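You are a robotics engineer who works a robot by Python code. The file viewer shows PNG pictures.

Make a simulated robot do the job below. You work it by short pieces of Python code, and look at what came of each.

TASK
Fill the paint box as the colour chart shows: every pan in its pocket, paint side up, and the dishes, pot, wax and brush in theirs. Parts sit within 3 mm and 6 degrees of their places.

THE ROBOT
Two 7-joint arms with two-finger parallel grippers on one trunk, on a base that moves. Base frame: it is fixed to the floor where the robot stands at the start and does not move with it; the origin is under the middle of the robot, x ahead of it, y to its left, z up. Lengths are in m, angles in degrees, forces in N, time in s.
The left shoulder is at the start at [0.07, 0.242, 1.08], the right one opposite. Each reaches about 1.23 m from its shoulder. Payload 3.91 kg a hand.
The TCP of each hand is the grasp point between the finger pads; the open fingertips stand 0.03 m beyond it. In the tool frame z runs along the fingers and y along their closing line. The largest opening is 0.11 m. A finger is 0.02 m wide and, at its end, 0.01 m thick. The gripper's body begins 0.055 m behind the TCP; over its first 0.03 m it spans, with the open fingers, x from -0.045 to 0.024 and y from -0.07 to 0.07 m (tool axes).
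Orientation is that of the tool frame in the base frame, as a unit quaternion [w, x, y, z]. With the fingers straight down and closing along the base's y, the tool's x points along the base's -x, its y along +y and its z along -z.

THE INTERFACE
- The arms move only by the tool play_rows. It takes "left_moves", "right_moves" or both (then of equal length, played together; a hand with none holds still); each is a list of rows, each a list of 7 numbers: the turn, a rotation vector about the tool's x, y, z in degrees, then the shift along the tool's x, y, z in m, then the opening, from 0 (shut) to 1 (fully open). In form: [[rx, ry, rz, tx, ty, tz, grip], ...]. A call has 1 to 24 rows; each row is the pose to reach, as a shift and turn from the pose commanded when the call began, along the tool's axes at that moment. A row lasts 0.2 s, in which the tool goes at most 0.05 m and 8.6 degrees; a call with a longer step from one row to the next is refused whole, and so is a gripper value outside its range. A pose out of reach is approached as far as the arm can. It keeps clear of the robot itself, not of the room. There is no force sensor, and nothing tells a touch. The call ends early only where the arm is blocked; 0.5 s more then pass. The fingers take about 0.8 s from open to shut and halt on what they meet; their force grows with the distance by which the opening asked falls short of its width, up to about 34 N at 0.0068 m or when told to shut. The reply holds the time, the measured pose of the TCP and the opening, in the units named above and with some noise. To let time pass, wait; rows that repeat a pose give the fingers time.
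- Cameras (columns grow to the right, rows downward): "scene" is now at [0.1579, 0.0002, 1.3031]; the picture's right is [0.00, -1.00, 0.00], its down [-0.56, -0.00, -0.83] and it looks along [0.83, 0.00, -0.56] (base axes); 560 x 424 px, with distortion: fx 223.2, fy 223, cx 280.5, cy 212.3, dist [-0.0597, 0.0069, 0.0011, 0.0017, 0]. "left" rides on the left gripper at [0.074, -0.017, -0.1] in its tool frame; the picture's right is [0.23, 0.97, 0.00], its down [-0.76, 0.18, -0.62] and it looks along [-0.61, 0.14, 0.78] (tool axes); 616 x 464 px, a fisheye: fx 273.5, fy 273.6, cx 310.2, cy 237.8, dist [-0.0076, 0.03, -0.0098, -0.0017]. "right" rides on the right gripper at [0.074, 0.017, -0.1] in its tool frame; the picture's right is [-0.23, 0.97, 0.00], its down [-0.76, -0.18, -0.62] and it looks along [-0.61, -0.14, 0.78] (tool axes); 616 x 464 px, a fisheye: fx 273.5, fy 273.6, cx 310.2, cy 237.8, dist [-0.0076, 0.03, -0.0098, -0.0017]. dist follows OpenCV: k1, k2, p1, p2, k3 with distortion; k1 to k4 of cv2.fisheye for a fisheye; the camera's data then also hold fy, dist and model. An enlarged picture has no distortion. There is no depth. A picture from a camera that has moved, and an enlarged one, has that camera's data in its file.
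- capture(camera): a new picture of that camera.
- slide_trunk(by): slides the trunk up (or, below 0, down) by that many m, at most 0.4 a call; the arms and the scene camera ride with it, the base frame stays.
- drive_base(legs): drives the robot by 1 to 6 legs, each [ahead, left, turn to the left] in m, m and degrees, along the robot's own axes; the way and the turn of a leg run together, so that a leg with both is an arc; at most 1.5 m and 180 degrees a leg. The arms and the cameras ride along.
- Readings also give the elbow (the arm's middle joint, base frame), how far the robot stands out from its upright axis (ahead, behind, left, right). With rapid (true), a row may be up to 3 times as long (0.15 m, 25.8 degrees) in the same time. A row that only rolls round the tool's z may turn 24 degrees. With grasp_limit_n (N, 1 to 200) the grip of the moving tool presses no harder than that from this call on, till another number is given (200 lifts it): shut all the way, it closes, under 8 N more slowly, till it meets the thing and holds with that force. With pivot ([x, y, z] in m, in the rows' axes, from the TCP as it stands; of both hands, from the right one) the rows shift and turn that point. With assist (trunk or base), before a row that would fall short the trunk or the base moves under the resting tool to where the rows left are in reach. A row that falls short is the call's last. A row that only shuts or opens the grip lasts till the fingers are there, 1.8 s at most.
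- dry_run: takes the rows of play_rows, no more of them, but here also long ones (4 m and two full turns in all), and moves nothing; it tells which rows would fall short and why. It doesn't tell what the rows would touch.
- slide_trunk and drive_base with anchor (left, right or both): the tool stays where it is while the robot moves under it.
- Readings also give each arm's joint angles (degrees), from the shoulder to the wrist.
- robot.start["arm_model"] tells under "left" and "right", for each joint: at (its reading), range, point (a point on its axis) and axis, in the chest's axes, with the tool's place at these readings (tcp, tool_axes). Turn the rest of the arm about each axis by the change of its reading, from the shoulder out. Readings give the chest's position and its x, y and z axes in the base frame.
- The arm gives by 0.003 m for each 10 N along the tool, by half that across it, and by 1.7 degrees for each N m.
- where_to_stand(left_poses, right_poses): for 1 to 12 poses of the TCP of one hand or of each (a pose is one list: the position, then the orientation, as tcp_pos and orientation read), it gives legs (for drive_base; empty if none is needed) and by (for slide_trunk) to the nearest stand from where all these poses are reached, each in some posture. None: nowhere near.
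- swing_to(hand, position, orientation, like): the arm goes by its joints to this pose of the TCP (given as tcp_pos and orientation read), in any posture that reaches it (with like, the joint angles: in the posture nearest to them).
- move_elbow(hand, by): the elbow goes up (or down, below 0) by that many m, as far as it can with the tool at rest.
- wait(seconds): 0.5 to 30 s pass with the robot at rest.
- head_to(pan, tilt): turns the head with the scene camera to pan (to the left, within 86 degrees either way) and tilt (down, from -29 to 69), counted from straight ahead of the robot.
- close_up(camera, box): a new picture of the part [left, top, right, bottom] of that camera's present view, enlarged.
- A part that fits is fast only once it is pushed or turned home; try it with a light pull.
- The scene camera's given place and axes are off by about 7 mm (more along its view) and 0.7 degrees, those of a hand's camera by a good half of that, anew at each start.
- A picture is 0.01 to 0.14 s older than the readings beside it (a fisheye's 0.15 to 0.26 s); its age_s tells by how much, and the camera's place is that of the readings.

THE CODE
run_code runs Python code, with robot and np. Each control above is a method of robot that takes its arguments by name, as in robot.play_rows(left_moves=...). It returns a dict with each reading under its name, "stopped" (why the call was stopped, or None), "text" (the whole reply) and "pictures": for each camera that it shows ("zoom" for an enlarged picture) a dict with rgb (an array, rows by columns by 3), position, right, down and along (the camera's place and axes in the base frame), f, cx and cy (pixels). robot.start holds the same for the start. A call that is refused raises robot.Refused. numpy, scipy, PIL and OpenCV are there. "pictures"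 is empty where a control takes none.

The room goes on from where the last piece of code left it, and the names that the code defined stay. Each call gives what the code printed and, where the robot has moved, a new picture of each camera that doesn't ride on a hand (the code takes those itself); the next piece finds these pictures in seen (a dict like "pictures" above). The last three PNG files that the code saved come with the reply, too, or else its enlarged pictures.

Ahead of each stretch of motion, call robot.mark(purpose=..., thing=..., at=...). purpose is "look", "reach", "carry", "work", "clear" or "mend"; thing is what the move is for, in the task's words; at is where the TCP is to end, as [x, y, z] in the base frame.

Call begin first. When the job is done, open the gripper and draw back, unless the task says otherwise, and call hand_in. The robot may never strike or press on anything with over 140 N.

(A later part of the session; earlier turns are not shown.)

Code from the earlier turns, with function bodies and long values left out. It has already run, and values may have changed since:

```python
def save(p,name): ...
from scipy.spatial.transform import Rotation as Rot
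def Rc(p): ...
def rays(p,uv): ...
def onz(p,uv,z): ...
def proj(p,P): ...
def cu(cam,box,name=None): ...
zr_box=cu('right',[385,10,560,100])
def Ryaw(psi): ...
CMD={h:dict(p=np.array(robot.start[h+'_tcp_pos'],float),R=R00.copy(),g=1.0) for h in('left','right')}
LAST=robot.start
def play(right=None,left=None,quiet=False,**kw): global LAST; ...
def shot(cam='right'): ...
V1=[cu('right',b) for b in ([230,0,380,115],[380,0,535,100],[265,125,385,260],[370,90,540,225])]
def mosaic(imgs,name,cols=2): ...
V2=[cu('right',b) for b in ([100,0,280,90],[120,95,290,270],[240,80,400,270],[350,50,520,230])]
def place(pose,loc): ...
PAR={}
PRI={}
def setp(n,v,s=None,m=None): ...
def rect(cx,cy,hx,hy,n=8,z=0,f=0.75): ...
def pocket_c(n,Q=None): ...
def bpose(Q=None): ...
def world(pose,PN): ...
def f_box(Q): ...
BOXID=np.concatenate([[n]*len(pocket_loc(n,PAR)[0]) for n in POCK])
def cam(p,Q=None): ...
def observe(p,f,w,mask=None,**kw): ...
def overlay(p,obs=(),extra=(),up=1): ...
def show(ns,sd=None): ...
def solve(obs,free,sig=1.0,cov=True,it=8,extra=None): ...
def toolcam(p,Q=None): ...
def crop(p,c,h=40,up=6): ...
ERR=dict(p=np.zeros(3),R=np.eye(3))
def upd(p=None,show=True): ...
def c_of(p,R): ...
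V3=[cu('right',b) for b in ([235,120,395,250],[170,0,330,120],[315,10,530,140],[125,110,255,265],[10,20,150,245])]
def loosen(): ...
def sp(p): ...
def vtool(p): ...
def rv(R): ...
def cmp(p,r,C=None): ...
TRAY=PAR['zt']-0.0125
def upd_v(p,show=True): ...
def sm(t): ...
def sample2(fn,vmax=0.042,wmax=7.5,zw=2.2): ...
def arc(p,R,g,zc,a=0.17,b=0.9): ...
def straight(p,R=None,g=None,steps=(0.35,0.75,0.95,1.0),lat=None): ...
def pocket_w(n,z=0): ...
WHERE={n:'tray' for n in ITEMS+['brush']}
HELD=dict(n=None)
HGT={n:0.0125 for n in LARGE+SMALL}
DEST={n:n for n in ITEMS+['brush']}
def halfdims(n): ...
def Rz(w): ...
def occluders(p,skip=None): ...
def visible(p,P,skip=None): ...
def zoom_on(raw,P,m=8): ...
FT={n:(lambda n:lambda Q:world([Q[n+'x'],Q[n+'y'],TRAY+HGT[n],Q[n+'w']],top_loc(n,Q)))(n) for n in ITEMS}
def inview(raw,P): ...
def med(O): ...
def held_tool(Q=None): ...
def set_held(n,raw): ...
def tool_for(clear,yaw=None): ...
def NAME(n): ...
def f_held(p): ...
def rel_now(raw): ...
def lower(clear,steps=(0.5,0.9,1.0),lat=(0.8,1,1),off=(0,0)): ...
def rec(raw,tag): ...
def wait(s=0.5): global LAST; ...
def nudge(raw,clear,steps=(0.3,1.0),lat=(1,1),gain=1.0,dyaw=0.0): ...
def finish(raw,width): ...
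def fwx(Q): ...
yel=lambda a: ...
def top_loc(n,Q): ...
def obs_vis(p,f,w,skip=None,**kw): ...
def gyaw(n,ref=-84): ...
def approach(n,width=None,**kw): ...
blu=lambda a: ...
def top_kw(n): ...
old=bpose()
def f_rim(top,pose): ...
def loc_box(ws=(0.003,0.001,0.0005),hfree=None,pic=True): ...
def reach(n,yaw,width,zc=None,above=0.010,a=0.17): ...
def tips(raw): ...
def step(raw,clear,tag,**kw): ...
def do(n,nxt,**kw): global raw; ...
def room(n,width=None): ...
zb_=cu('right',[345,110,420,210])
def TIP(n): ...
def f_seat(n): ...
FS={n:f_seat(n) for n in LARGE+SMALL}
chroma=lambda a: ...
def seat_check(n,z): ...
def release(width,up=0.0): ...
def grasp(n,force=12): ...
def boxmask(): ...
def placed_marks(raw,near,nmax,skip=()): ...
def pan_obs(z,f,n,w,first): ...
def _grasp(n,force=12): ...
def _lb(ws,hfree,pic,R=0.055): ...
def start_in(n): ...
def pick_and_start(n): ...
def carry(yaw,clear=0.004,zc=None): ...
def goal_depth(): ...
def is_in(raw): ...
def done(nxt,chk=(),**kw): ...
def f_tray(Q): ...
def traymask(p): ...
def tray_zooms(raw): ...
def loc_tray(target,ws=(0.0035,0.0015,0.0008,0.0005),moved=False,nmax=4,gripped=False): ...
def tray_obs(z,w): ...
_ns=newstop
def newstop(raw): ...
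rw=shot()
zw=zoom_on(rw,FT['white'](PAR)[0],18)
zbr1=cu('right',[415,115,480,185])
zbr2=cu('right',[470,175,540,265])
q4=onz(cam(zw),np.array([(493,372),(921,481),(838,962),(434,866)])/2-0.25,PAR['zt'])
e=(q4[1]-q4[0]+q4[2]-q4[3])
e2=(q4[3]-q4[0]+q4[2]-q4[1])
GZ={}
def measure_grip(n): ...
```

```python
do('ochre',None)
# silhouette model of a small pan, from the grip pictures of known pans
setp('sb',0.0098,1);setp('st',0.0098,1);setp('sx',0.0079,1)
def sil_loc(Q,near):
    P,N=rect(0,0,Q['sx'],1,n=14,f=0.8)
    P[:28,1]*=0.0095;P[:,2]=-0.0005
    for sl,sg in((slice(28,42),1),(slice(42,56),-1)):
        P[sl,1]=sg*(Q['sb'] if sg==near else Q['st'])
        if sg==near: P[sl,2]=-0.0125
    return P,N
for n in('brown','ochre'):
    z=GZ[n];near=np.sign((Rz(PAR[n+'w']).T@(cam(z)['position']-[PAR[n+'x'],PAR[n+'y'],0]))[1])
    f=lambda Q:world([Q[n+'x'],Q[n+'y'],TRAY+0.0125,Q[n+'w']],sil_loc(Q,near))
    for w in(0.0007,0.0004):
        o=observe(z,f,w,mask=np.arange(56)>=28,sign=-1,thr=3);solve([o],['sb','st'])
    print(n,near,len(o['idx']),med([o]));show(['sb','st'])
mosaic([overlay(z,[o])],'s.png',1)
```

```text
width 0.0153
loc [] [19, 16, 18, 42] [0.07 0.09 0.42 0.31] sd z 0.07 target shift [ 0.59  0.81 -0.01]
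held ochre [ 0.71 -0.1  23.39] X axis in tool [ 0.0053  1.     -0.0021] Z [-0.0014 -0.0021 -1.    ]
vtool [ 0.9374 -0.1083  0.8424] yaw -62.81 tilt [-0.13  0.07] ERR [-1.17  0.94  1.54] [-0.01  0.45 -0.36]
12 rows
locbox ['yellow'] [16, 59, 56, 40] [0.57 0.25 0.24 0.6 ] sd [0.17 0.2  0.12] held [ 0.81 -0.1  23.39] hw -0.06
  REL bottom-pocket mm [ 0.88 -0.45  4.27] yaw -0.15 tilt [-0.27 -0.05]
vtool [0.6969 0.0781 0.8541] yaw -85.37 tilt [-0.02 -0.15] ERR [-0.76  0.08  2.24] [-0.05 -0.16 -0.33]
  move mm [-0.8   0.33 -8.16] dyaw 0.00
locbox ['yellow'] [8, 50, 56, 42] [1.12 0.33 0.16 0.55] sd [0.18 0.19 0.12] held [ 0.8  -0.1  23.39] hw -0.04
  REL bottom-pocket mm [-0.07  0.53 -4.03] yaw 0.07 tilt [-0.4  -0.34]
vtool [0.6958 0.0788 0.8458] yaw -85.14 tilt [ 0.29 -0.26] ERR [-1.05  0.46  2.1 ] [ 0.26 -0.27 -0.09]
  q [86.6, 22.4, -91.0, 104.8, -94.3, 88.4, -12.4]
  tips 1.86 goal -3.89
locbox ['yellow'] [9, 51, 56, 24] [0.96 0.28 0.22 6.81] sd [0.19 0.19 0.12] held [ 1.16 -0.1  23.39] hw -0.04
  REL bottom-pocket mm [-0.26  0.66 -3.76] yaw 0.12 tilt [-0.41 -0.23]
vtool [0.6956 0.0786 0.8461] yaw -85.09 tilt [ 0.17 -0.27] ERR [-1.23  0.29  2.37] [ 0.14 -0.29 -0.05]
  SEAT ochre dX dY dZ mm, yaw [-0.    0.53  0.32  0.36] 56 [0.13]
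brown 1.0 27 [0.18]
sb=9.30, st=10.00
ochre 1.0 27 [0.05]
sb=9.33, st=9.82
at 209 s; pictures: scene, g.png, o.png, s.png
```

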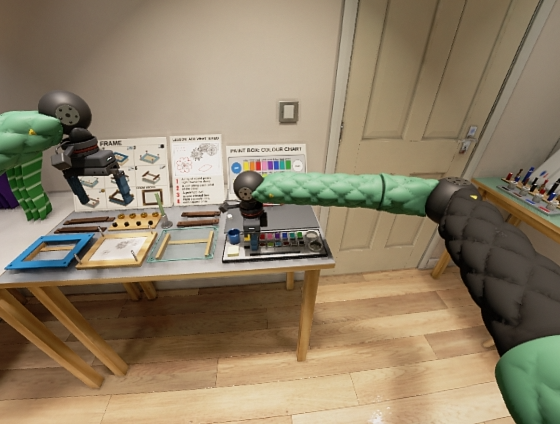

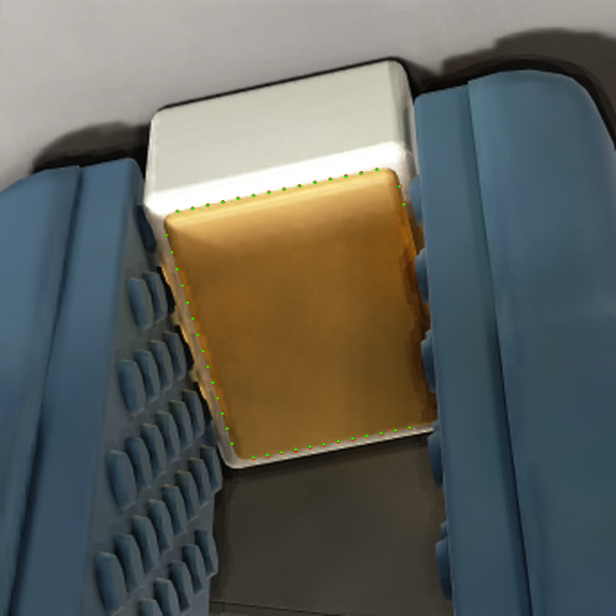

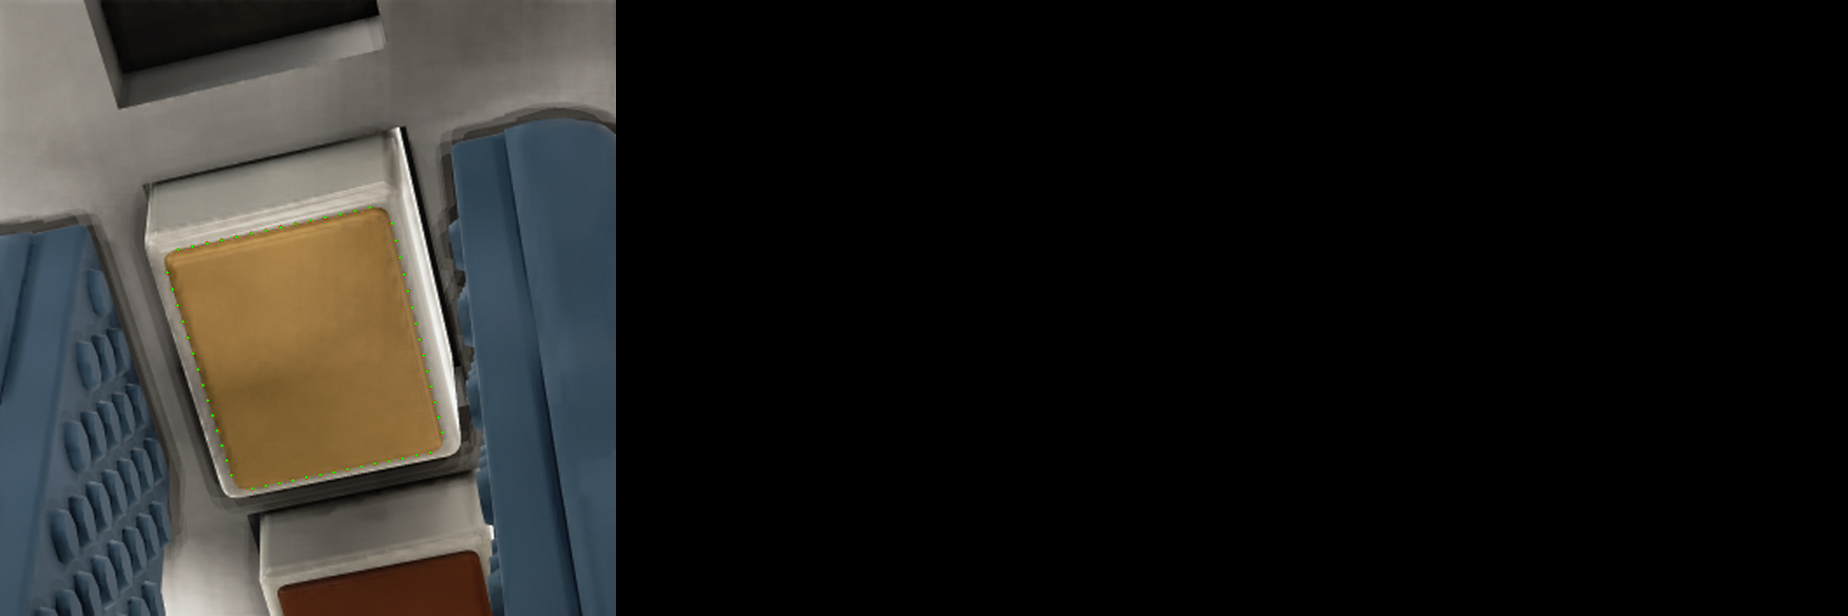

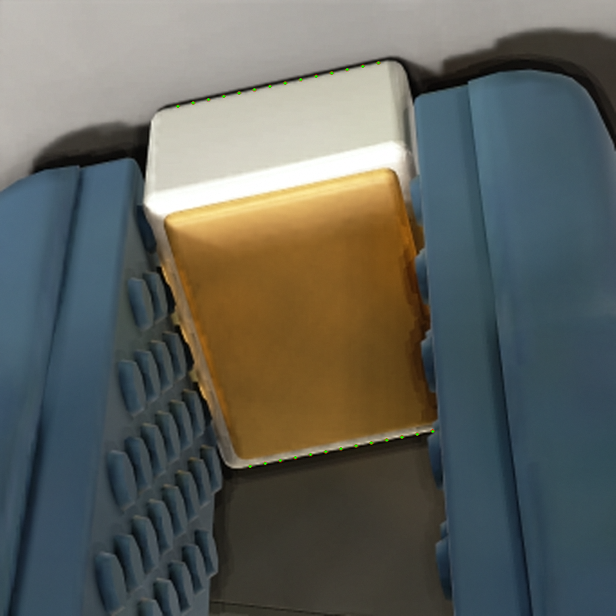

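```python
PAR['sb']=0.00932;PAR['st']=0.0099
_tl=top_loc;_tk=top_kw
def top_loc(n,Q):
    if n=='white':
        P,N=sil_loc(Q,1);P[:14,2]=-0.0115;P[:14,0]=0.0078;return P,N
    return _tl(n,Q)
def top_kw(n): return dict(sign=-1,thr=3) if n=='white' else _tk(n)
def pan_obs(z,f,n,w,first):
    if first and n not in('grey','black','white'): return obs_vis(z,f,w,skip=n,mode=chroma,sign=-1,thr=2,sig=1.3)
    return obs_vis(z,f,w if n=='white' else min(w,0.0012),skip=n,**top_kw(n))
for k,v in dict(rB=0.0599,rF=0.0599,rL=0.1628,rR=0.1628).items(): setp(k,v,0.01)
RS=np.repeat(np.arange(4),[60,60,30,30])
def f_rimv(p,pose=None):
    def f(Q):
        ps=pose if pose is not None else bpose(Q)
        y=np.linspace(-0.158,0.158,60);x=np.linspace(-0.056,0.056,30)
        P=np.r_[np.c_[np.full(60,Q['rB']),y],np.c_[np.full(60,-Q['rF']),y],np.c_[x,np.full(30,Q['rL'])],np.c_[x,np.full(30,-Q['rR'])]]
        c=Rz(ps[3]).T@(cam(p)['position']-np.array(ps[:3]));out=np.array([c[0]>Q['rB'],c[0]<-Q['rF'],c[1]>Q['rL'],c[1]<-Q['rR']])
        N=np.array([[1,0,0],[-1,0,0],[0,1,0],[0,-1,0.]])[RS]
        return world(ps,(np.c_[P,out[RS]*0.0031],N))
    return f
pose0=[0.70837,0.01499,PAR['bz'],np.radians(5.96)]
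print(old,pose0)
Or=[observe(p,f_rimv(p,old),0.0015,sign=-1) for p in (V1[0],V1[1],V1[3],V2[0],V3[4],zr_box)]
sd=solve(Or,['rB','rF','rL','rR'],sig=0.5);show(['rB','rF','rL','rR'],sd);print(med(Or),[np.bincount(RS[o['idx']],minlength=4).tolist() for o in Or])
mosaic(approach('white',zc=0.895,a=0.2),'o.png',2)
```

```text
[np.float64(0.7083680840712359), np.float64(0.014985828015956522), 0.8139702953166428, 0.1039781353461622] [0.70837, 0.01499, 0.8139702953166428, np.float64(0.10402162341886204)]
rB=59.82(0.01), rF=59.90(10.00), rL=163.18(0.04), rR=163.12(0.02)
[0.12 0.09 0.17 0.31 0.07 0.07] [[25, 0, 0, 30], [37, 0, 30, 0], [40, 0, 0, 0], [28, 0, 0, 30], [43, 0, 0, 22], [60, 0, 30, 30]]
15 rows
loc [] [16, 6, 18, 56] [0.27 0.27 0.58 0.46] sd z 0.19 target shift [0.05 0.1  0.16]
vtool [0.867  0.1949 0.8571] yaw -153.86 tilt [-0.36  0.42] ERR [-1.42  0.73  1.07] [-0.22  0.13 -0.03]
  map change 0.05 0.1 0.16
at 213 s; pictures: scene, o.png
```

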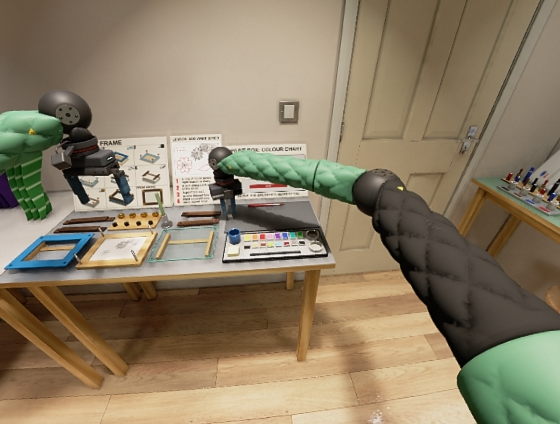

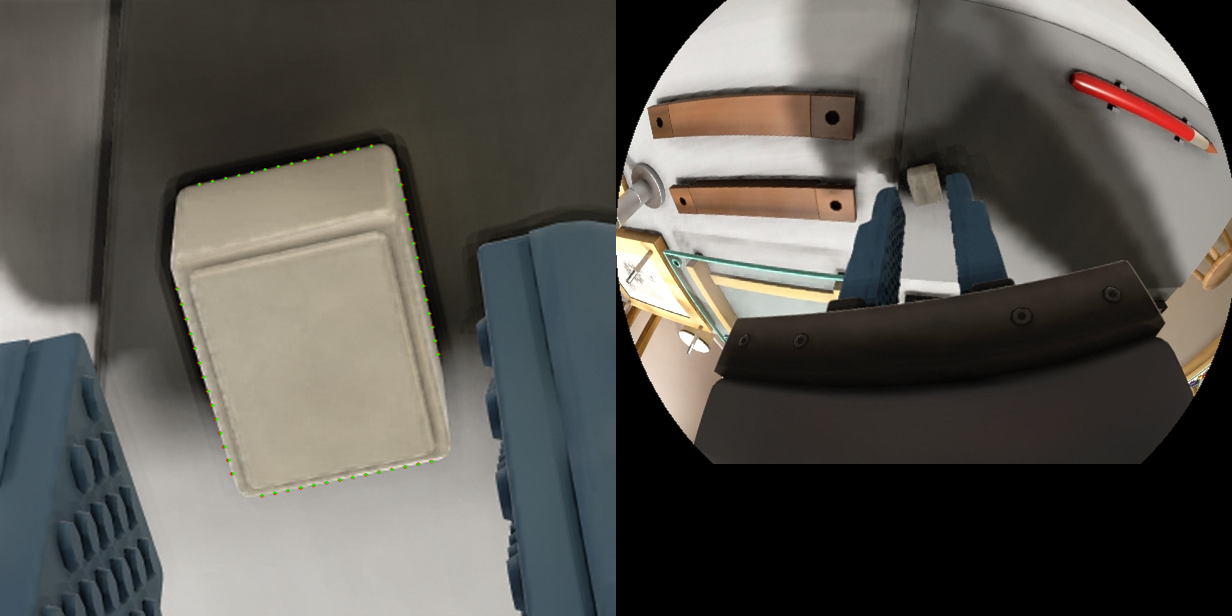

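```python
PAR['rF']=0.063;PRI['rF']=(0.063,0.01)
for w in(0.002,0.001):
    Or=[observe(p,f_rimv(p,old),w,sign=-1) for p in (V1[0],V1[1],V1[3],V2[0],V3[4],zr_box)]
    sd=solve(Or,['rB','rF','rL','rR'],sig=0.5)
show(['rB','rF','rL','rR'],sd);print(med(Or))
def _lb(ws,hfree,pic,R=0.055):
    n=HELD['n'];raw=shot();s=newstop(raw)
    dp=0.5*(CMD['right']['p']+ERR['p']-vtool(raw)[0])
    if len(ws)>2:
        for i in range(3): PAR[s+str(3+i)]+=dp[i]
    Pb=f_box(PAR)[0];fm=boxmask();k=inview(raw,Pb)&visible(raw,Pb)&fm;c0=pocket_w(DEST[n])
    zh=zoom_on(raw,np.r_[f_held(raw)(PAR)[0],Pb[BOXID==DEST[n]]],14);Zs=[zh]
    if k.sum()>8: Zs.append(zoom_on(raw,Pb[k],8))
    pm=placed_marks(raw,c0,4);Zp={m:zoom_on(raw,FS[m](PAR)[0],14) for m in pm};fh=f_held(zh)
    fr=f_rimv(raw);Pr=fr(PAR)[0];kr=inview(raw,Pr)&visible(raw,Pr);Zr=[];c=cam(raw)
    d=np.linalg.norm(Pr-c['position'],axis=1);ang=((Pr-c['position'])@c['along'])/d
    for sd_ in range(4):
        kk=kr&(RS==sd_)&(d<0.22)
        if kk.sum()>5:
            j=np.argmax(np.where(kk,ang-2*d,-9));Zr.append(zoom_on(raw,Pr[kk&(np.linalg.norm(Pr-Pr[j],axis=1)<0.045)],10))
    for i,w in enumerate(ws):
        O=[observe(z,f_box,w,mask=fm&visible(z,Pb)) for z in Zs]+[pan_obs(Zp[m],FS[m],m,w,i==0) for m in pm]+[observe(z,fr,w,mask=visible(z,Pr),sign=-1) for z in Zr]
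        sd=solve(O,sp(raw)+([m+'_'+k for m in pm for k in 'XYW'] if i else []),sig=0.5,it=5)
    for w in (0.0008,0.0005):
        Oh=[obs_vis(zh,fh,w,skip=n,**top_kw(n))]
        if hfree: solve(Oh,list(hfree),sig=1.0,it=5)
    d,yw,tl=rel_now(raw);O=O+Oh
    print('locbox',pm,[len(o['idx']) for o in O],med(O),'sd',np.round([sd[k]*1000 for k in sp(raw)[3:]],2),'held',(held_tool()[0]*1000).round(2),'hw %.2f'%np.degrees(PAR['hw']))
    print('  REL bottom-pocket mm',(d*1000).round(2),'yaw %.2f'%yw,'tilt',tl.round(2))
    upd_v(raw)
    if pic: mosaic([overlay(z,O) for z in Zs+Zr],'o.png',3)
    return raw,Zs,O
mosaic([grasp('white')],'g.png',1)
assert abs(LAST['right_grip_width']-0.0154)<0.0015 and abs(PAR['hy'])<0.0008 and abs(PAR['hx'])<0.003 and 0.022<PAR['hz']<0.0268
PAR['hy']=-0.00016;PRI['hy']=(PAR['hy'],1e-5)
raw=carry(-84,0.0045,zc=0.902)
```

```text
rB=59.82(0.01), rF=62.24(0.02), rL=163.18(0.04), rR=163.12(0.02)
[0.13 0.11 0.18 0.31 0.07 0.07]
width 0.0156
loc [] [17, 20, 26] [0.2  0.14 0.11] sd z 0.21 target shift [ 0.09 -0.04  0.3 ]
held white [ 1.    0.01 24.5 ] X axis in tool [0.0095 1.     0.0022] Z [ 0.0016  0.0022 -1.    ]
vtool [0.8658 0.1943 0.8435] yaw -153.95 tilt [-0.07 -0.13] ERR [-2.29  0.29  2.  ] [-0.29 -0.    0.02]
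15 rows
locbox [] [8, 15, 12, 31, 27] [0.11 0.06 0.18 0.09 0.63] sd [0.34 0.13 0.08] held [ 0.96 -0.16 24.5 ] hw 0.01
  REL bottom-pocket mm [0.73 0.15 4.88] yaw -0.38 tilt [-0.23 -0.03]
vtool [0.6944 0.1044 0.8558] yaw -85.78 tilt [ 0.15 -0.34] ERR [-1.35  0.59  2.51] [-0.07 -0.12 -0.49]
at 219 s; pictures: scene, g.png, o.png
```

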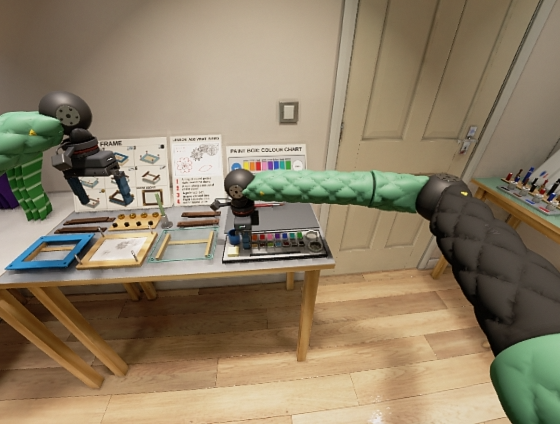

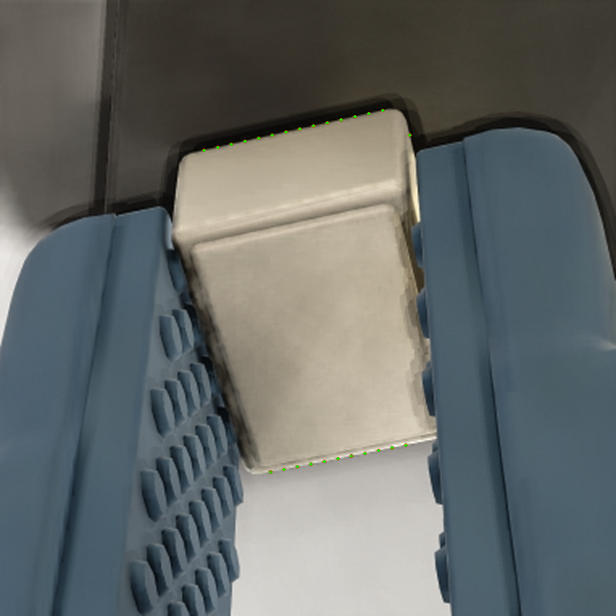

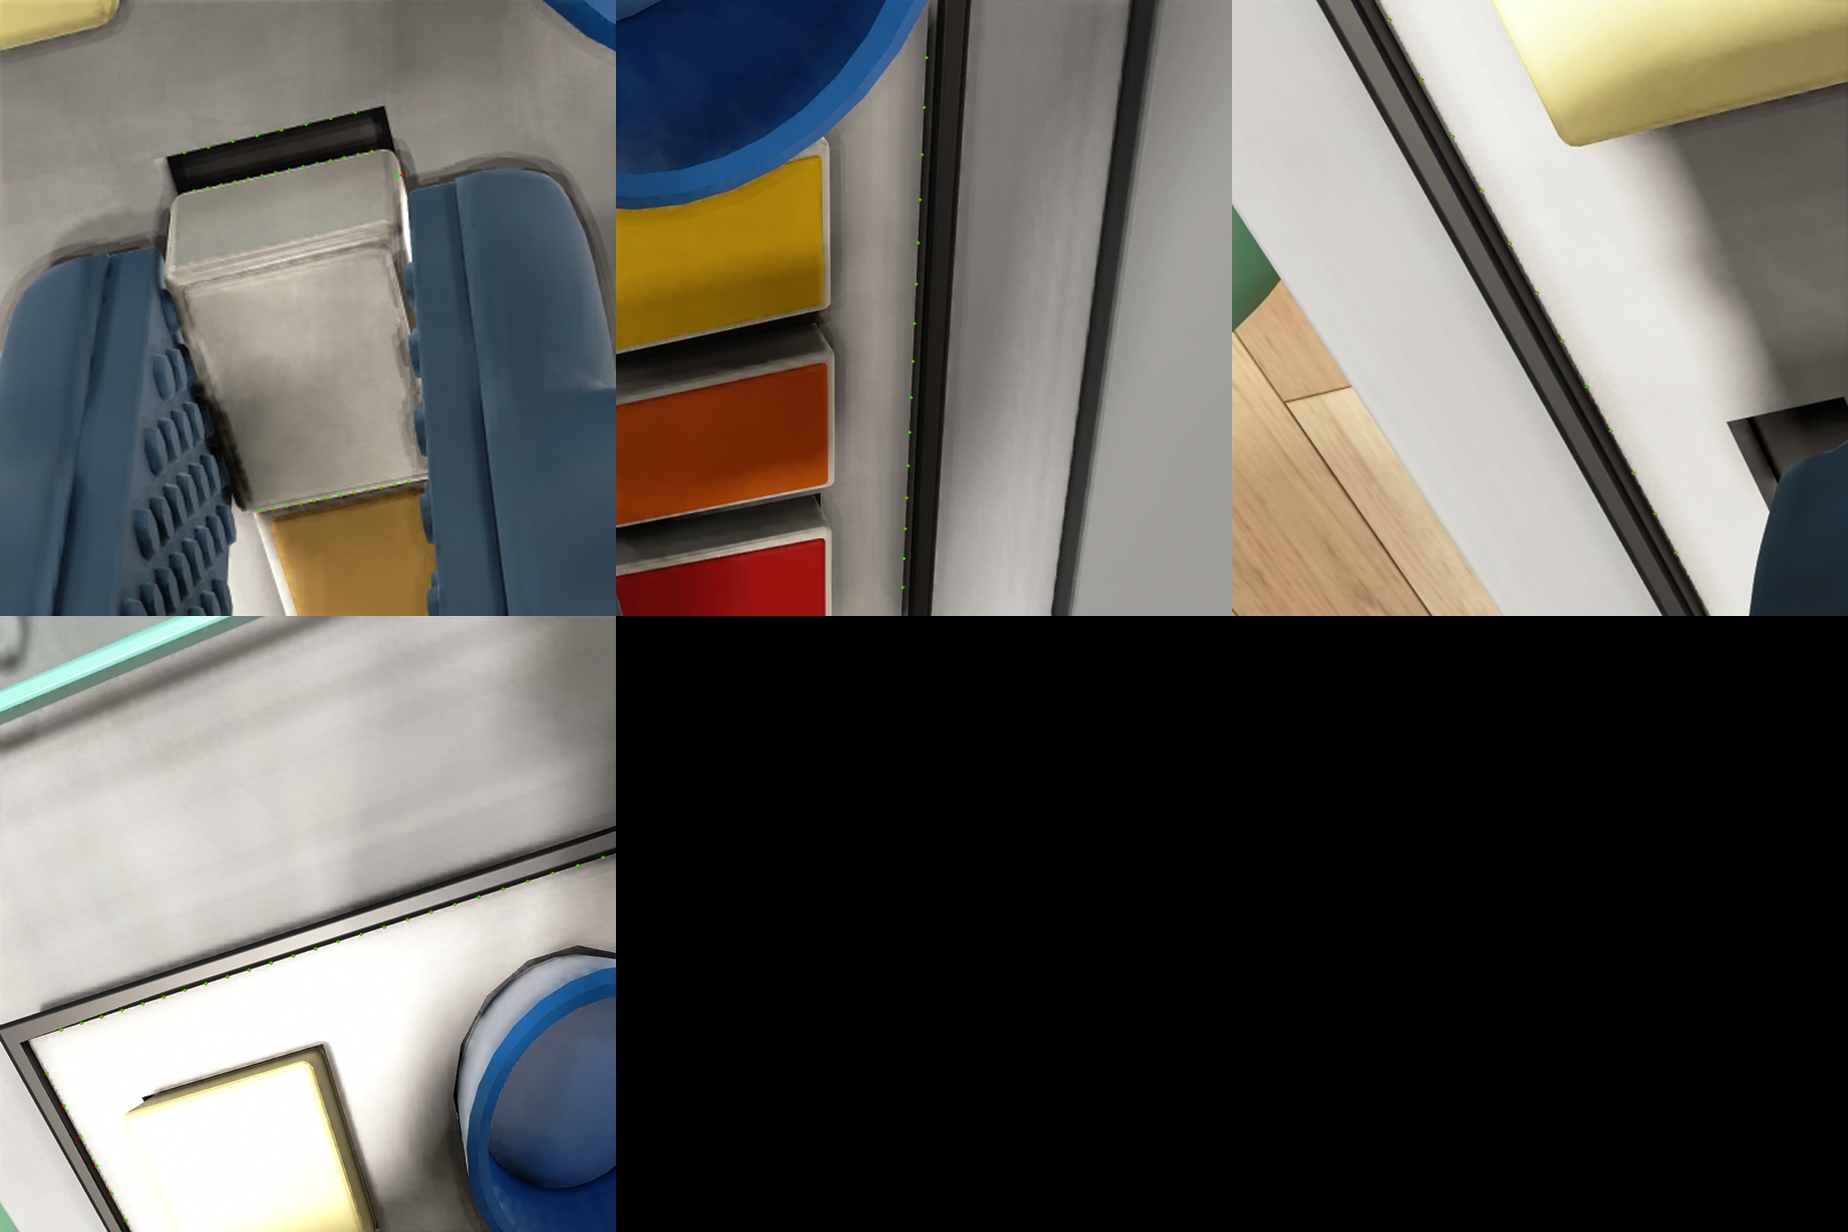

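```python
zh=zoom_on(raw,np.r_[f_held(raw)(PAR)[0],f_box(PAR)[0][BOXID=='white']],14)
cx_,cy_=pocket_c('white');cor=place(bpose(),[[cx_-PAR['Sh'],cy_+PAR['Ph'],0],[cx_+PAR['Sh'],cy_+PAR['Ph'],0]]);uv=proj(cam(zh),cor);print(uv)
mosaic([crop(zh,uv[0].round().astype(int),30,8),crop(zh,uv[1].round().astype(int),30,8)],'g.png')
assert abs(uv[1,0]-385)<3.5
raw=step(raw,goal_depth(),'in');print('tips',tips(raw),is_in(raw))
```

```text
[[161.9606 165.0002]
 [386.8283 112.3579]]
  move mm [-0.63 -0.19 -9.08] dyaw 0.21
locbox [] [0, 13, 12, 31, 12] [0.05 0.25 0.05 0.07] sd [0.35 0.13 0.09] held [ 0.94 -0.16 24.5 ] hw 0.11
  REL bottom-pocket mm [-0.14 -0.09 -4.08] yaw -0.49 tilt [-0.23 -0.05]
vtool [0.6935 0.104  0.8469] yaw -85.79 tilt [ 0.17 -0.34] ERR [-1.57  0.47  2.63] [-0.05 -0.12 -0.71]
  q [86.7, 19.9, -91.3, 103.4, -94.4, 87.9, -11.0]
tips 0.002911507887284559 True
at 221 s; pictures: scene, g.png, o.png
```

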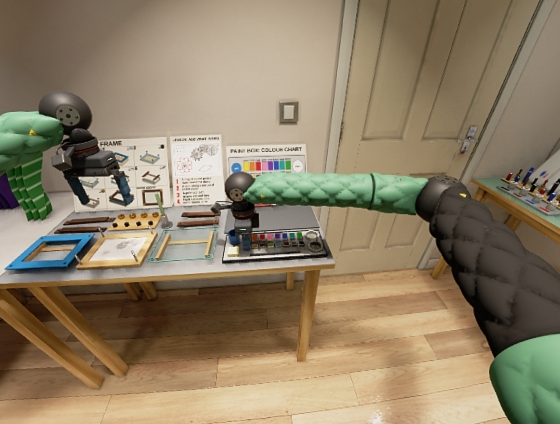

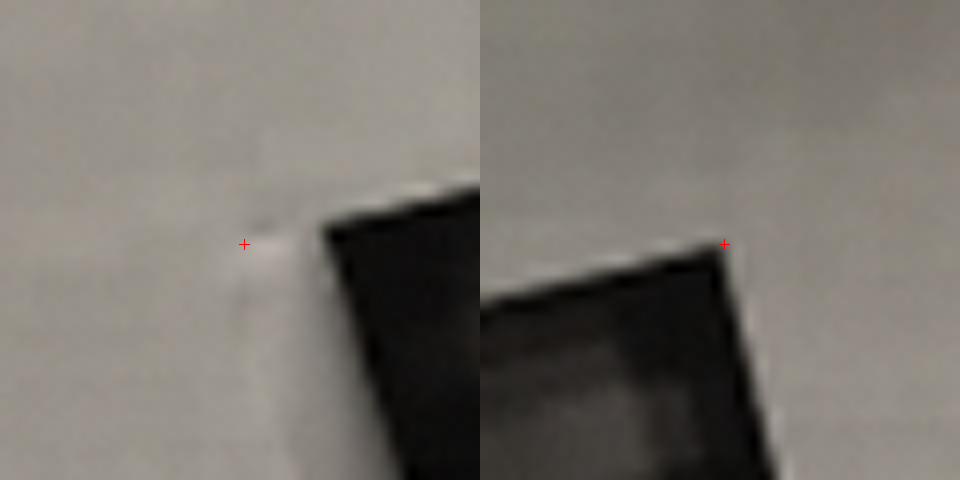

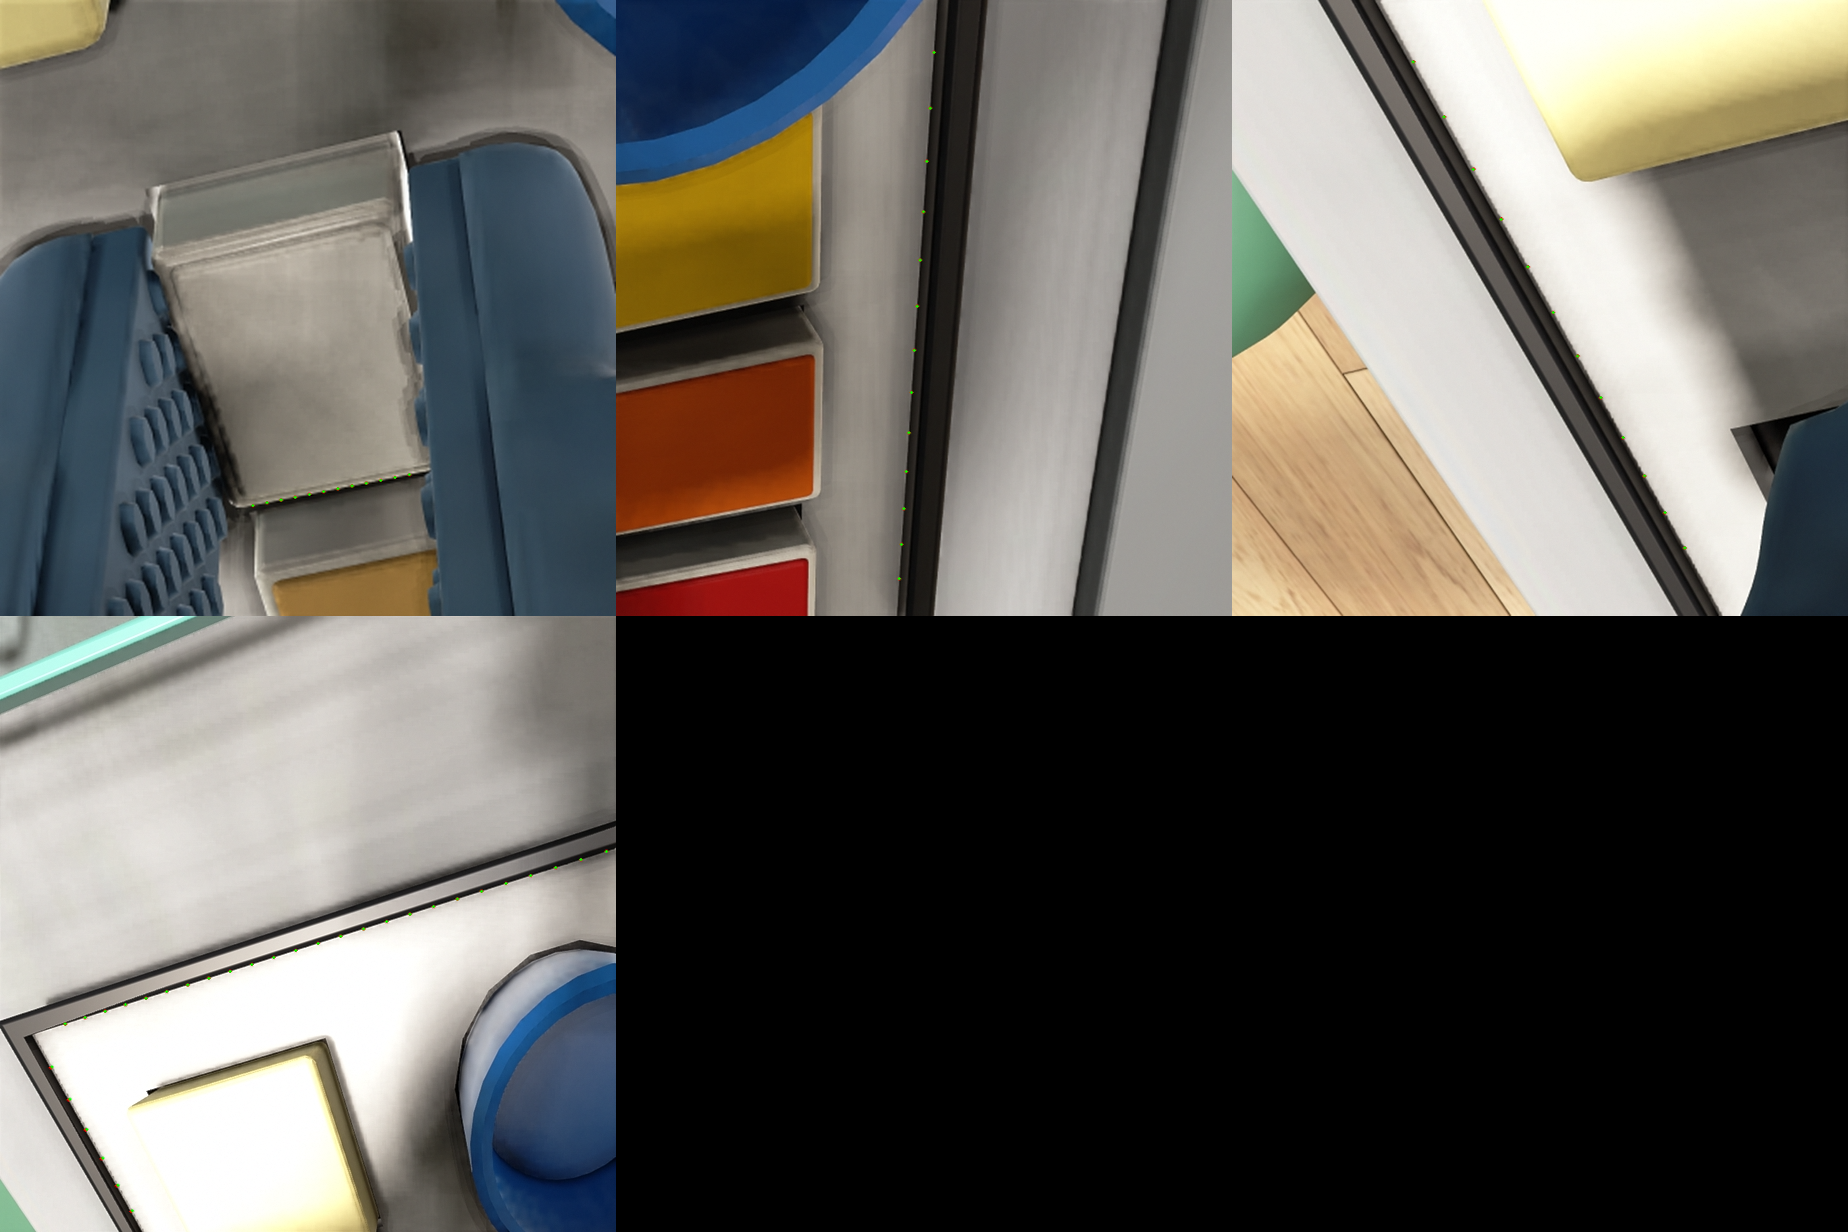

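```python
C=CMD['right'];robot.mark(purpose='clear',thing='white pan',at=[float(v) for v in C['p']+ERR['p']])
play([(C['p'],C['R'],0.021/0.11)],quiet=True)
rw,Zs,O=_lb((0.002,0.0007),(),False);WHERE['white']='box';HELD['n']=None
imw=overlay(Zs[0],extra=[world(bpose(),rect(*pocket_c('white'),PAR['pSh'],PAR['pWh'],n=10,z=0.0125-0.0054))[0]])
redn=lambda a:a[...,0]-a[...,1]
for k,v in dict(ux=0.9525,uy=0.139,uw=np.radians(4.6),ur=0.0056,uz=TRAY+0.0056).items(): setp(k,v,0.01)
def cyl_sil(A,ax,r,o):
    v=o-A;v=v-np.outer(v@ax,ax);D=np.linalg.norm(v,axis=1)[:,None];v=v/D;n=np.cross(ax,v);c=r/D;s=np.sqrt(1-c*c)
    N=np.r_[n*s+v*c,-n*s+v*c];return np.r_[A,A]+r*N,N
SS=np.linspace(0.012,0.102,46)
def brush_axis(Q): return np.array([Q['ux'],Q['uy'],Q['uz']]),np.array([np.sin(Q['uw']),-np.cos(Q['uw']),0])
def f_brush(p):
    def f(Q):
        B,ax=brush_axis(Q);return cyl_sil(B+np.outer(SS,ax),ax,Q['ur'],cam(p,Q)['position'])
    return f
bv=[zb_,zbr1,zbr2,V2[2],V3[0],V3[2],V1[3]]
for w in(0.003,0.001,0.0006):
    Ob=[observe(p,f_brush(p),w,mode=redn,sign=-1,thr=3) for p in bv]
    sd=solve(Ob,['ux','uw','ur','uz'],sig=0.6)
show(['ux','uy','uw','ur','uz'],sd);print(TRAY,med(Ob),[len(o['idx']) for o in Ob])
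B,ax=brush_axis(PAR)
def on_axis(p,uv):
    d=rays(cam(p),uv)[0];o=cam(p)['position'];s,t=np.linalg.lstsq(np.c_[ax,-d],o-B,rcond=None)[0];return round(s*1000,2),round(np.linalg.norm(B+s*ax-o-t*d)*1000,2)
print('butt',on_axis(zbr1,(137,223)),'tip',on_axis(zbr2,(452,528)),on_axis(V2[2],(190,551)))
mosaic([imw]+[overlay(p,Ob) for p in(zb_,zbr1,zbr2)],'o.png',2)
```

```text
locbox [] [8, 14, 11, 31, 14] [5.77 0.16 0.14 0.08 5.82] sd [0.35 0.14 0.09] held [ 0.94 -0.16 24.5 ] hw 0.11
  REL bottom-pocket mm [-0.18 -0.37 -3.74] yaw -0.17 tilt [-0.12  0.1 ]
vtool [0.6936 0.1039 0.8472] yaw -85.47 tilt [ 0.01 -0.25] ERR [-1.51  0.29  2.98] [-0.21 -0.03 -0.39]
ux=949.46(0.01), uy=139.00, uw=5.97(0.22), ur=5.44(0.01), uz=812.22(0.04)
0.8065198918240529 [2.39 0.38 0.29 0.06 0.28 0.74 1.31] [24, 47, 57, 35, 28, 37, 81]
butt (np.float64(3.39), np.float64(0.09)) tip (np.float64(162.39), np.float64(0.22)) (np.float64(162.78), np.float64(0.02))
at 222 s; pictures: scene, o.png
```

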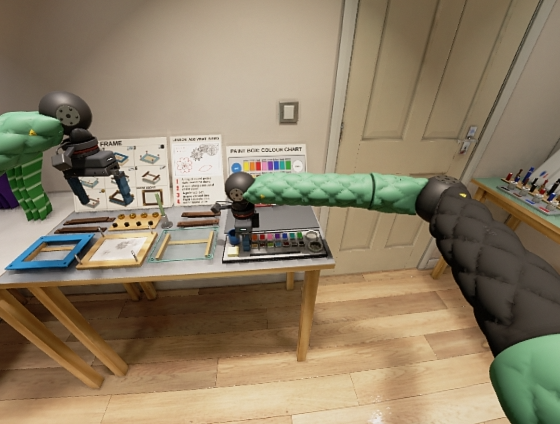

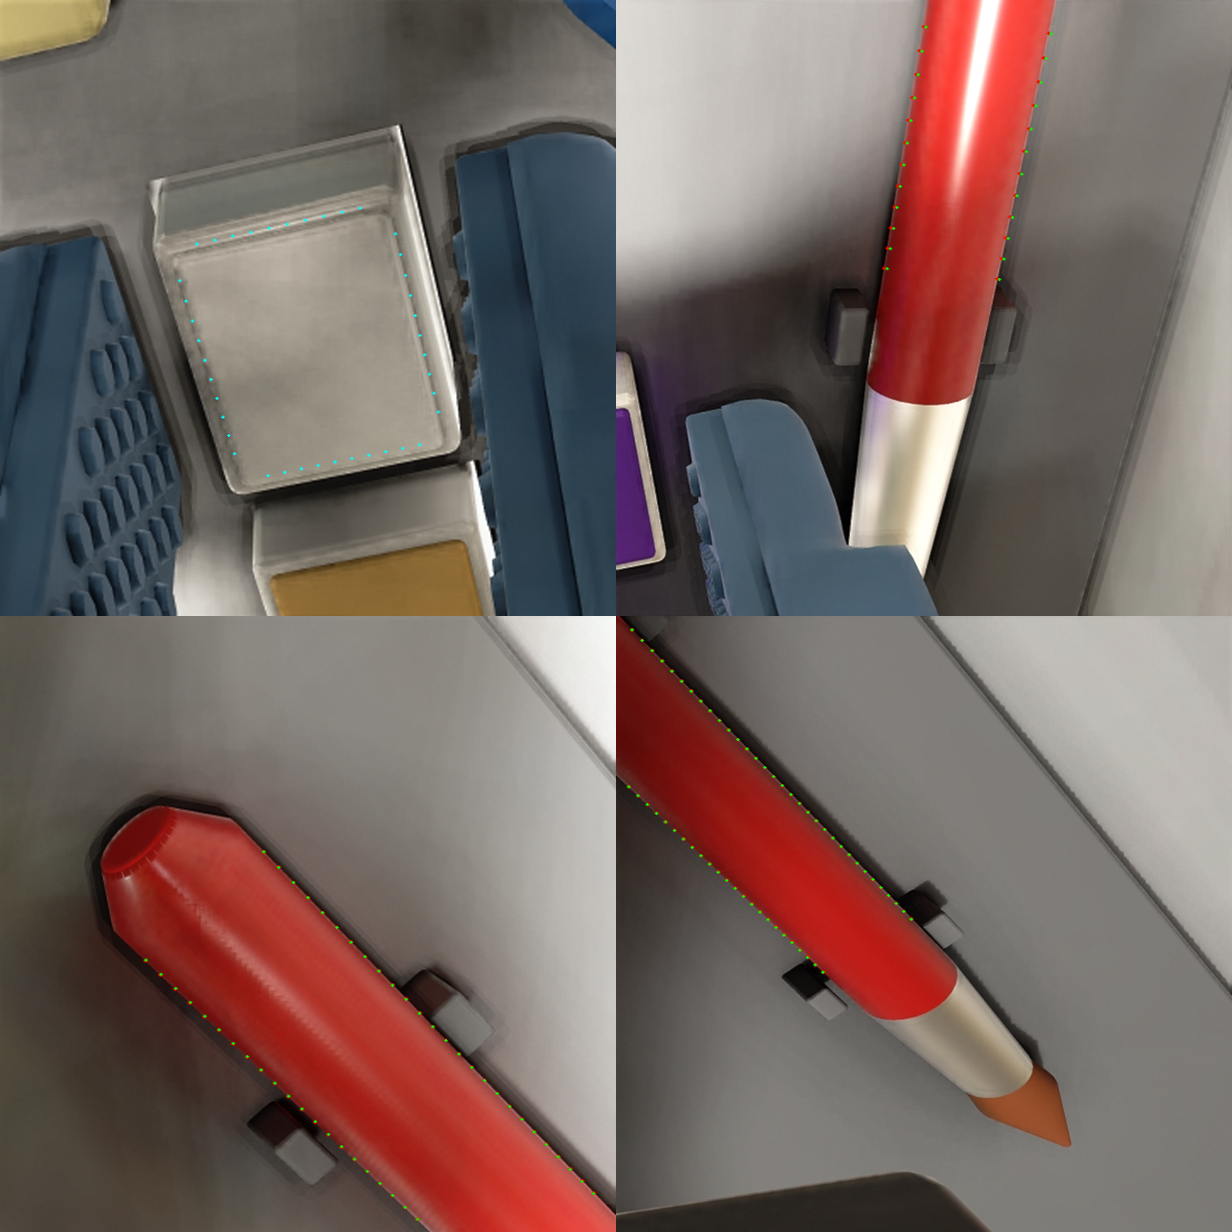

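```python
B,ax=brush_axis(PAR);cen=B+0.083*ax
PAR['brushx'],PAR['brushy'],PAR['brushw']=float(cen[0]),float(cen[1]),PAR['uw'];HGT['brush']=0.011;BL=0.0798;GOFF=0.007
SB=np.linspace(0.072,-0.033,54)
def brush_pts(c,R,o):
    # c: centre on the axis, R[:,1]: toward the butt
    y=R[:,1];P,N=cyl_sil(c+np.outer(SB,y),y,0.00547,o)
    e=c+BL*y;t=np.linspace(-0.0012,0.0012,7);sg=-np.sign((o-e)@y)
    return np.r_[P,e+np.outer(t,R[:,0])+np.outer(sg*np.sqrt(0.003**2-t**2),R[:,2])],np.r_[N,np.tile(y,(7,1))]
def f_btray(p): return lambda Q:brush_pts(np.array([Q['brushx'],Q['brushy'],TRAY+0.0055]),Rz(Q['brushw']),cam(p,Q)['position'])
def f_bheld(p):
    def f(Q):
        c=cam(p,Q);t=toolcam(p,Q);R=Rc(c)@Rc(t).T;tp=c['position']-R@t['position'];op,oR=held_tool(Q)
        return brush_pts(tp+R@(op-oR[:,2]*0.0055),R@oR,c['position'])
    return f
def brush_zooms(raw,f):
    P=f(raw)(PAR)[0];k=inview(raw,P)&visible(raw,P,'brush');s=np.r_[SB,SB,np.full(7,BL)]
    return [zoom_on(raw,P[kk],14) for kk in(k&(s>0.052),k&(s<=0.052)&(s>0.015),k&(s<=0.015)) if kk.sum()>5]
def bobs(z,f,w):
    g=f(z);return observe(z,g,w,mask=visible(z,g(PAR)[0],'brush'),mode=redn,sign=-1,thr=2.5)
def loc_brush(gripped=False):
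    raw=shot();s=newstop(raw);dp=0.5*(CMD['right']['p']+ERR['p']-vtool(raw)[0])
    for i in range(3): PAR[s+str(3+i)]=dp[i]
    Zb=brush_zooms(raw,f_btray);Zt=tray_zooms(raw);c0=[PAR['brush'+k] for k in 'xyw']
    for k,v,s_ in zip('xyw',c0,(0.0008,0.0003,0.01) if gripped else (0.0003,0.0003,0.003)): PRI['brush'+k]=(v,s_)
    for i,w in enumerate((0.0035,0.0015,0.0008,0.0005)):
        O=[tray_obs(z,w) for z in Zt]+[bobs(z,f_btray,w) for z in Zb]
        sd=solve(O,sp(raw)+(['brush'+k for k in 'xyw'] if i else []),sig=0.6,it=5)
    print('loc',[len(o['idx']) for o in O],med(O),'sd z %.2f'%(sd[sp(raw)[5]]*1000),'shift',((np.array([PAR['brush'+k] for k in 'xyw'])-c0)*[1000,1000,57.3]).round(2))
    upd_v(raw);cmp(raw,LAST,CMD['right']);mosaic([overlay(z,O) for z in Zb+Zt]+[raw],'o.png',3);return raw
def bgrip(): return place([PAR['brushx'],PAR['brushy'],TRAY,PAR['brushw']],[0,GOFF,0])[0]
g=bgrip();ERR['p']=np.array([-0.0018,0.0006,0.0022])
robot.mark(purpose='reach',thing='brush',at=[float(g[0]),float(g[1]),float(TRAY+0.0335)])
pc,Rcmd=c_of(g+[0,0,0.011+0.009+0.03],Ryaw(np.degrees(PAR['brushw'])-90.3))
play(arc(pc,Rcmd,0.024/0.11,0.877,a=0.2,b=0.85),quiet=True);wait()
raw=loc_brush()
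```

```text
loc [13, 20, 35, 52, 59] [0.14 0.04 0.13 0.16 0.2 ] sd z 0.13 shift [-0.42 -0.07  0.03]
vtool [0.9571 0.0643 0.8559] yaw -84.12 tilt [-0.02 -0.04] ERR [-2.1   1.45  1.55] [-0.22 -0.07 -0.19]
vis [0.9571 0.0643 0.8559] | vis-cam [-0.4  1.2 -0.8] [0.09 0.1  0.01] | vis-tcp [-0.8  0.3  0.6] [-0.03  0.12 -0.12] | vis-cmd [-2.1  1.4  1.6] [-0.22 -0.07 -0.19]
at 225 s; pictures: scene, o.png
```

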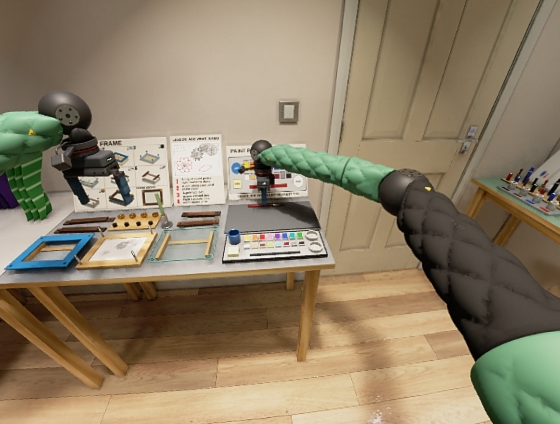

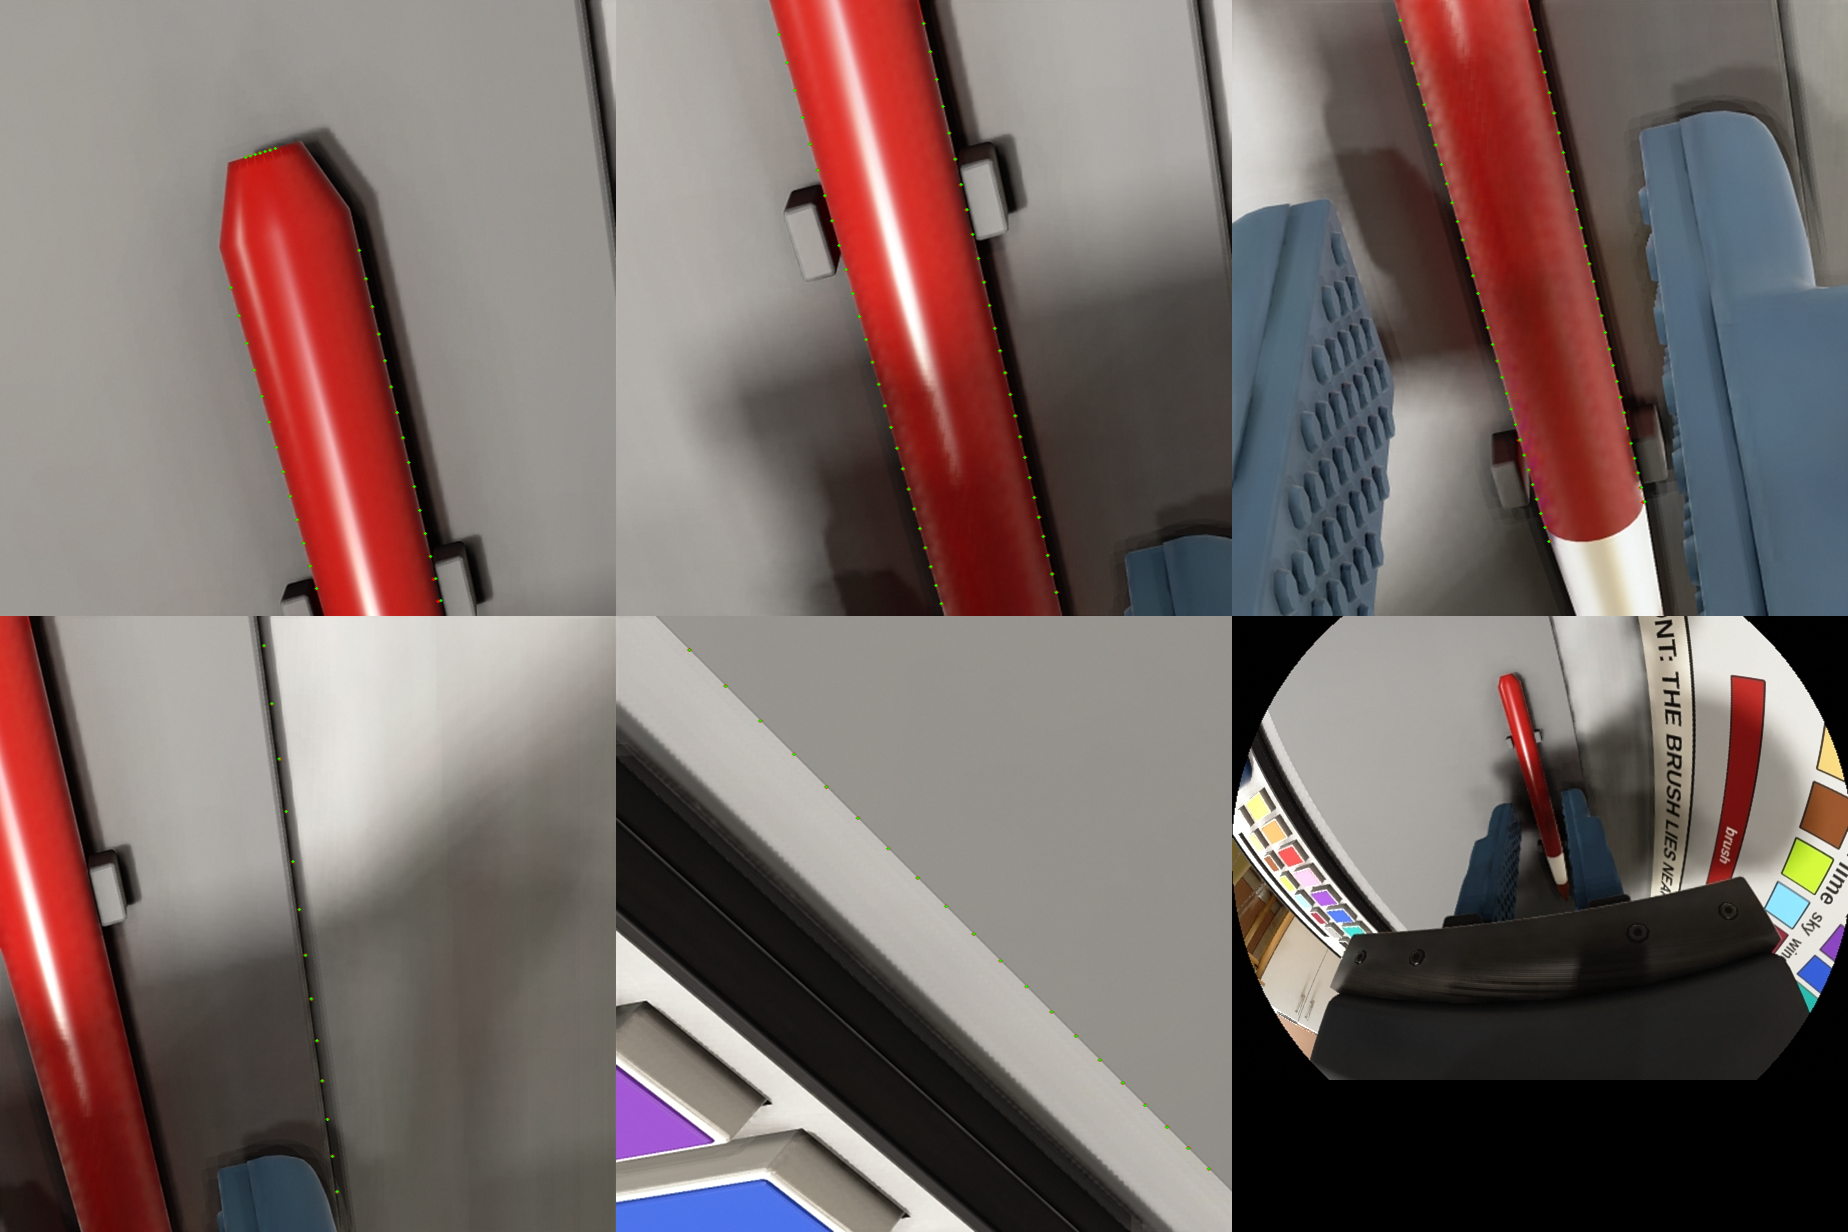

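```python
z=ERR['p'][2];ERR['p'][2]=z+0.35*(0.0029-z)+0.0001
g=bgrip();pc,Rcmd=c_of(g+[0,0,0.0032+0.03],Ryaw(np.degrees(PAR['brushw'])-90.3))
rows=straight(pc,Rcmd,lat=(0.8,1,1,1));rows.append((pc,Rcmd,0.0))
play(rows,grasp_limit_n=12)
raw=loc_brush(True);set_held('brush',raw)
```

```text
t=227.0 tcp [0.9573 0.0627 0.839 ] err mm [-1.75  0.8   1.4 ] rot err [-0.23  0.09  0.11] w 0.0097 q [86.7, 10.9, -90.0, 62.1, -92.7, 87.5, -44.6]
loc [15, 19, 35, 42, 12] [0.14 0.03 0.1  0.13 0.35] sd z 0.14 shift [-0.11 -0.03 -0.02]
vtool [0.9571 0.0633 0.8394] yaw -84.18 tilt [0.12 0.24] ERR [-1.96  1.44  1.76] [-0.11  0.17 -0.07]
vis [0.9571 0.0633 0.8394] | vis-cam [-0.   1.4 -0.5] [ 0.16  0.03 -0.08] | vis-tcp [-0.2  0.6  0.4] [ 0.13  0.08 -0.18] | vis-cmd [-2.   1.4  1.8] [-0.11  0.17 -0.07]
held brush [-7.04 -0.15 21.82] X axis in tool [ 0.003  1.    -0.004] Z [ 0.0025 -0.004  -1.    ]
at 227 s; pictures: scene, o.png
```

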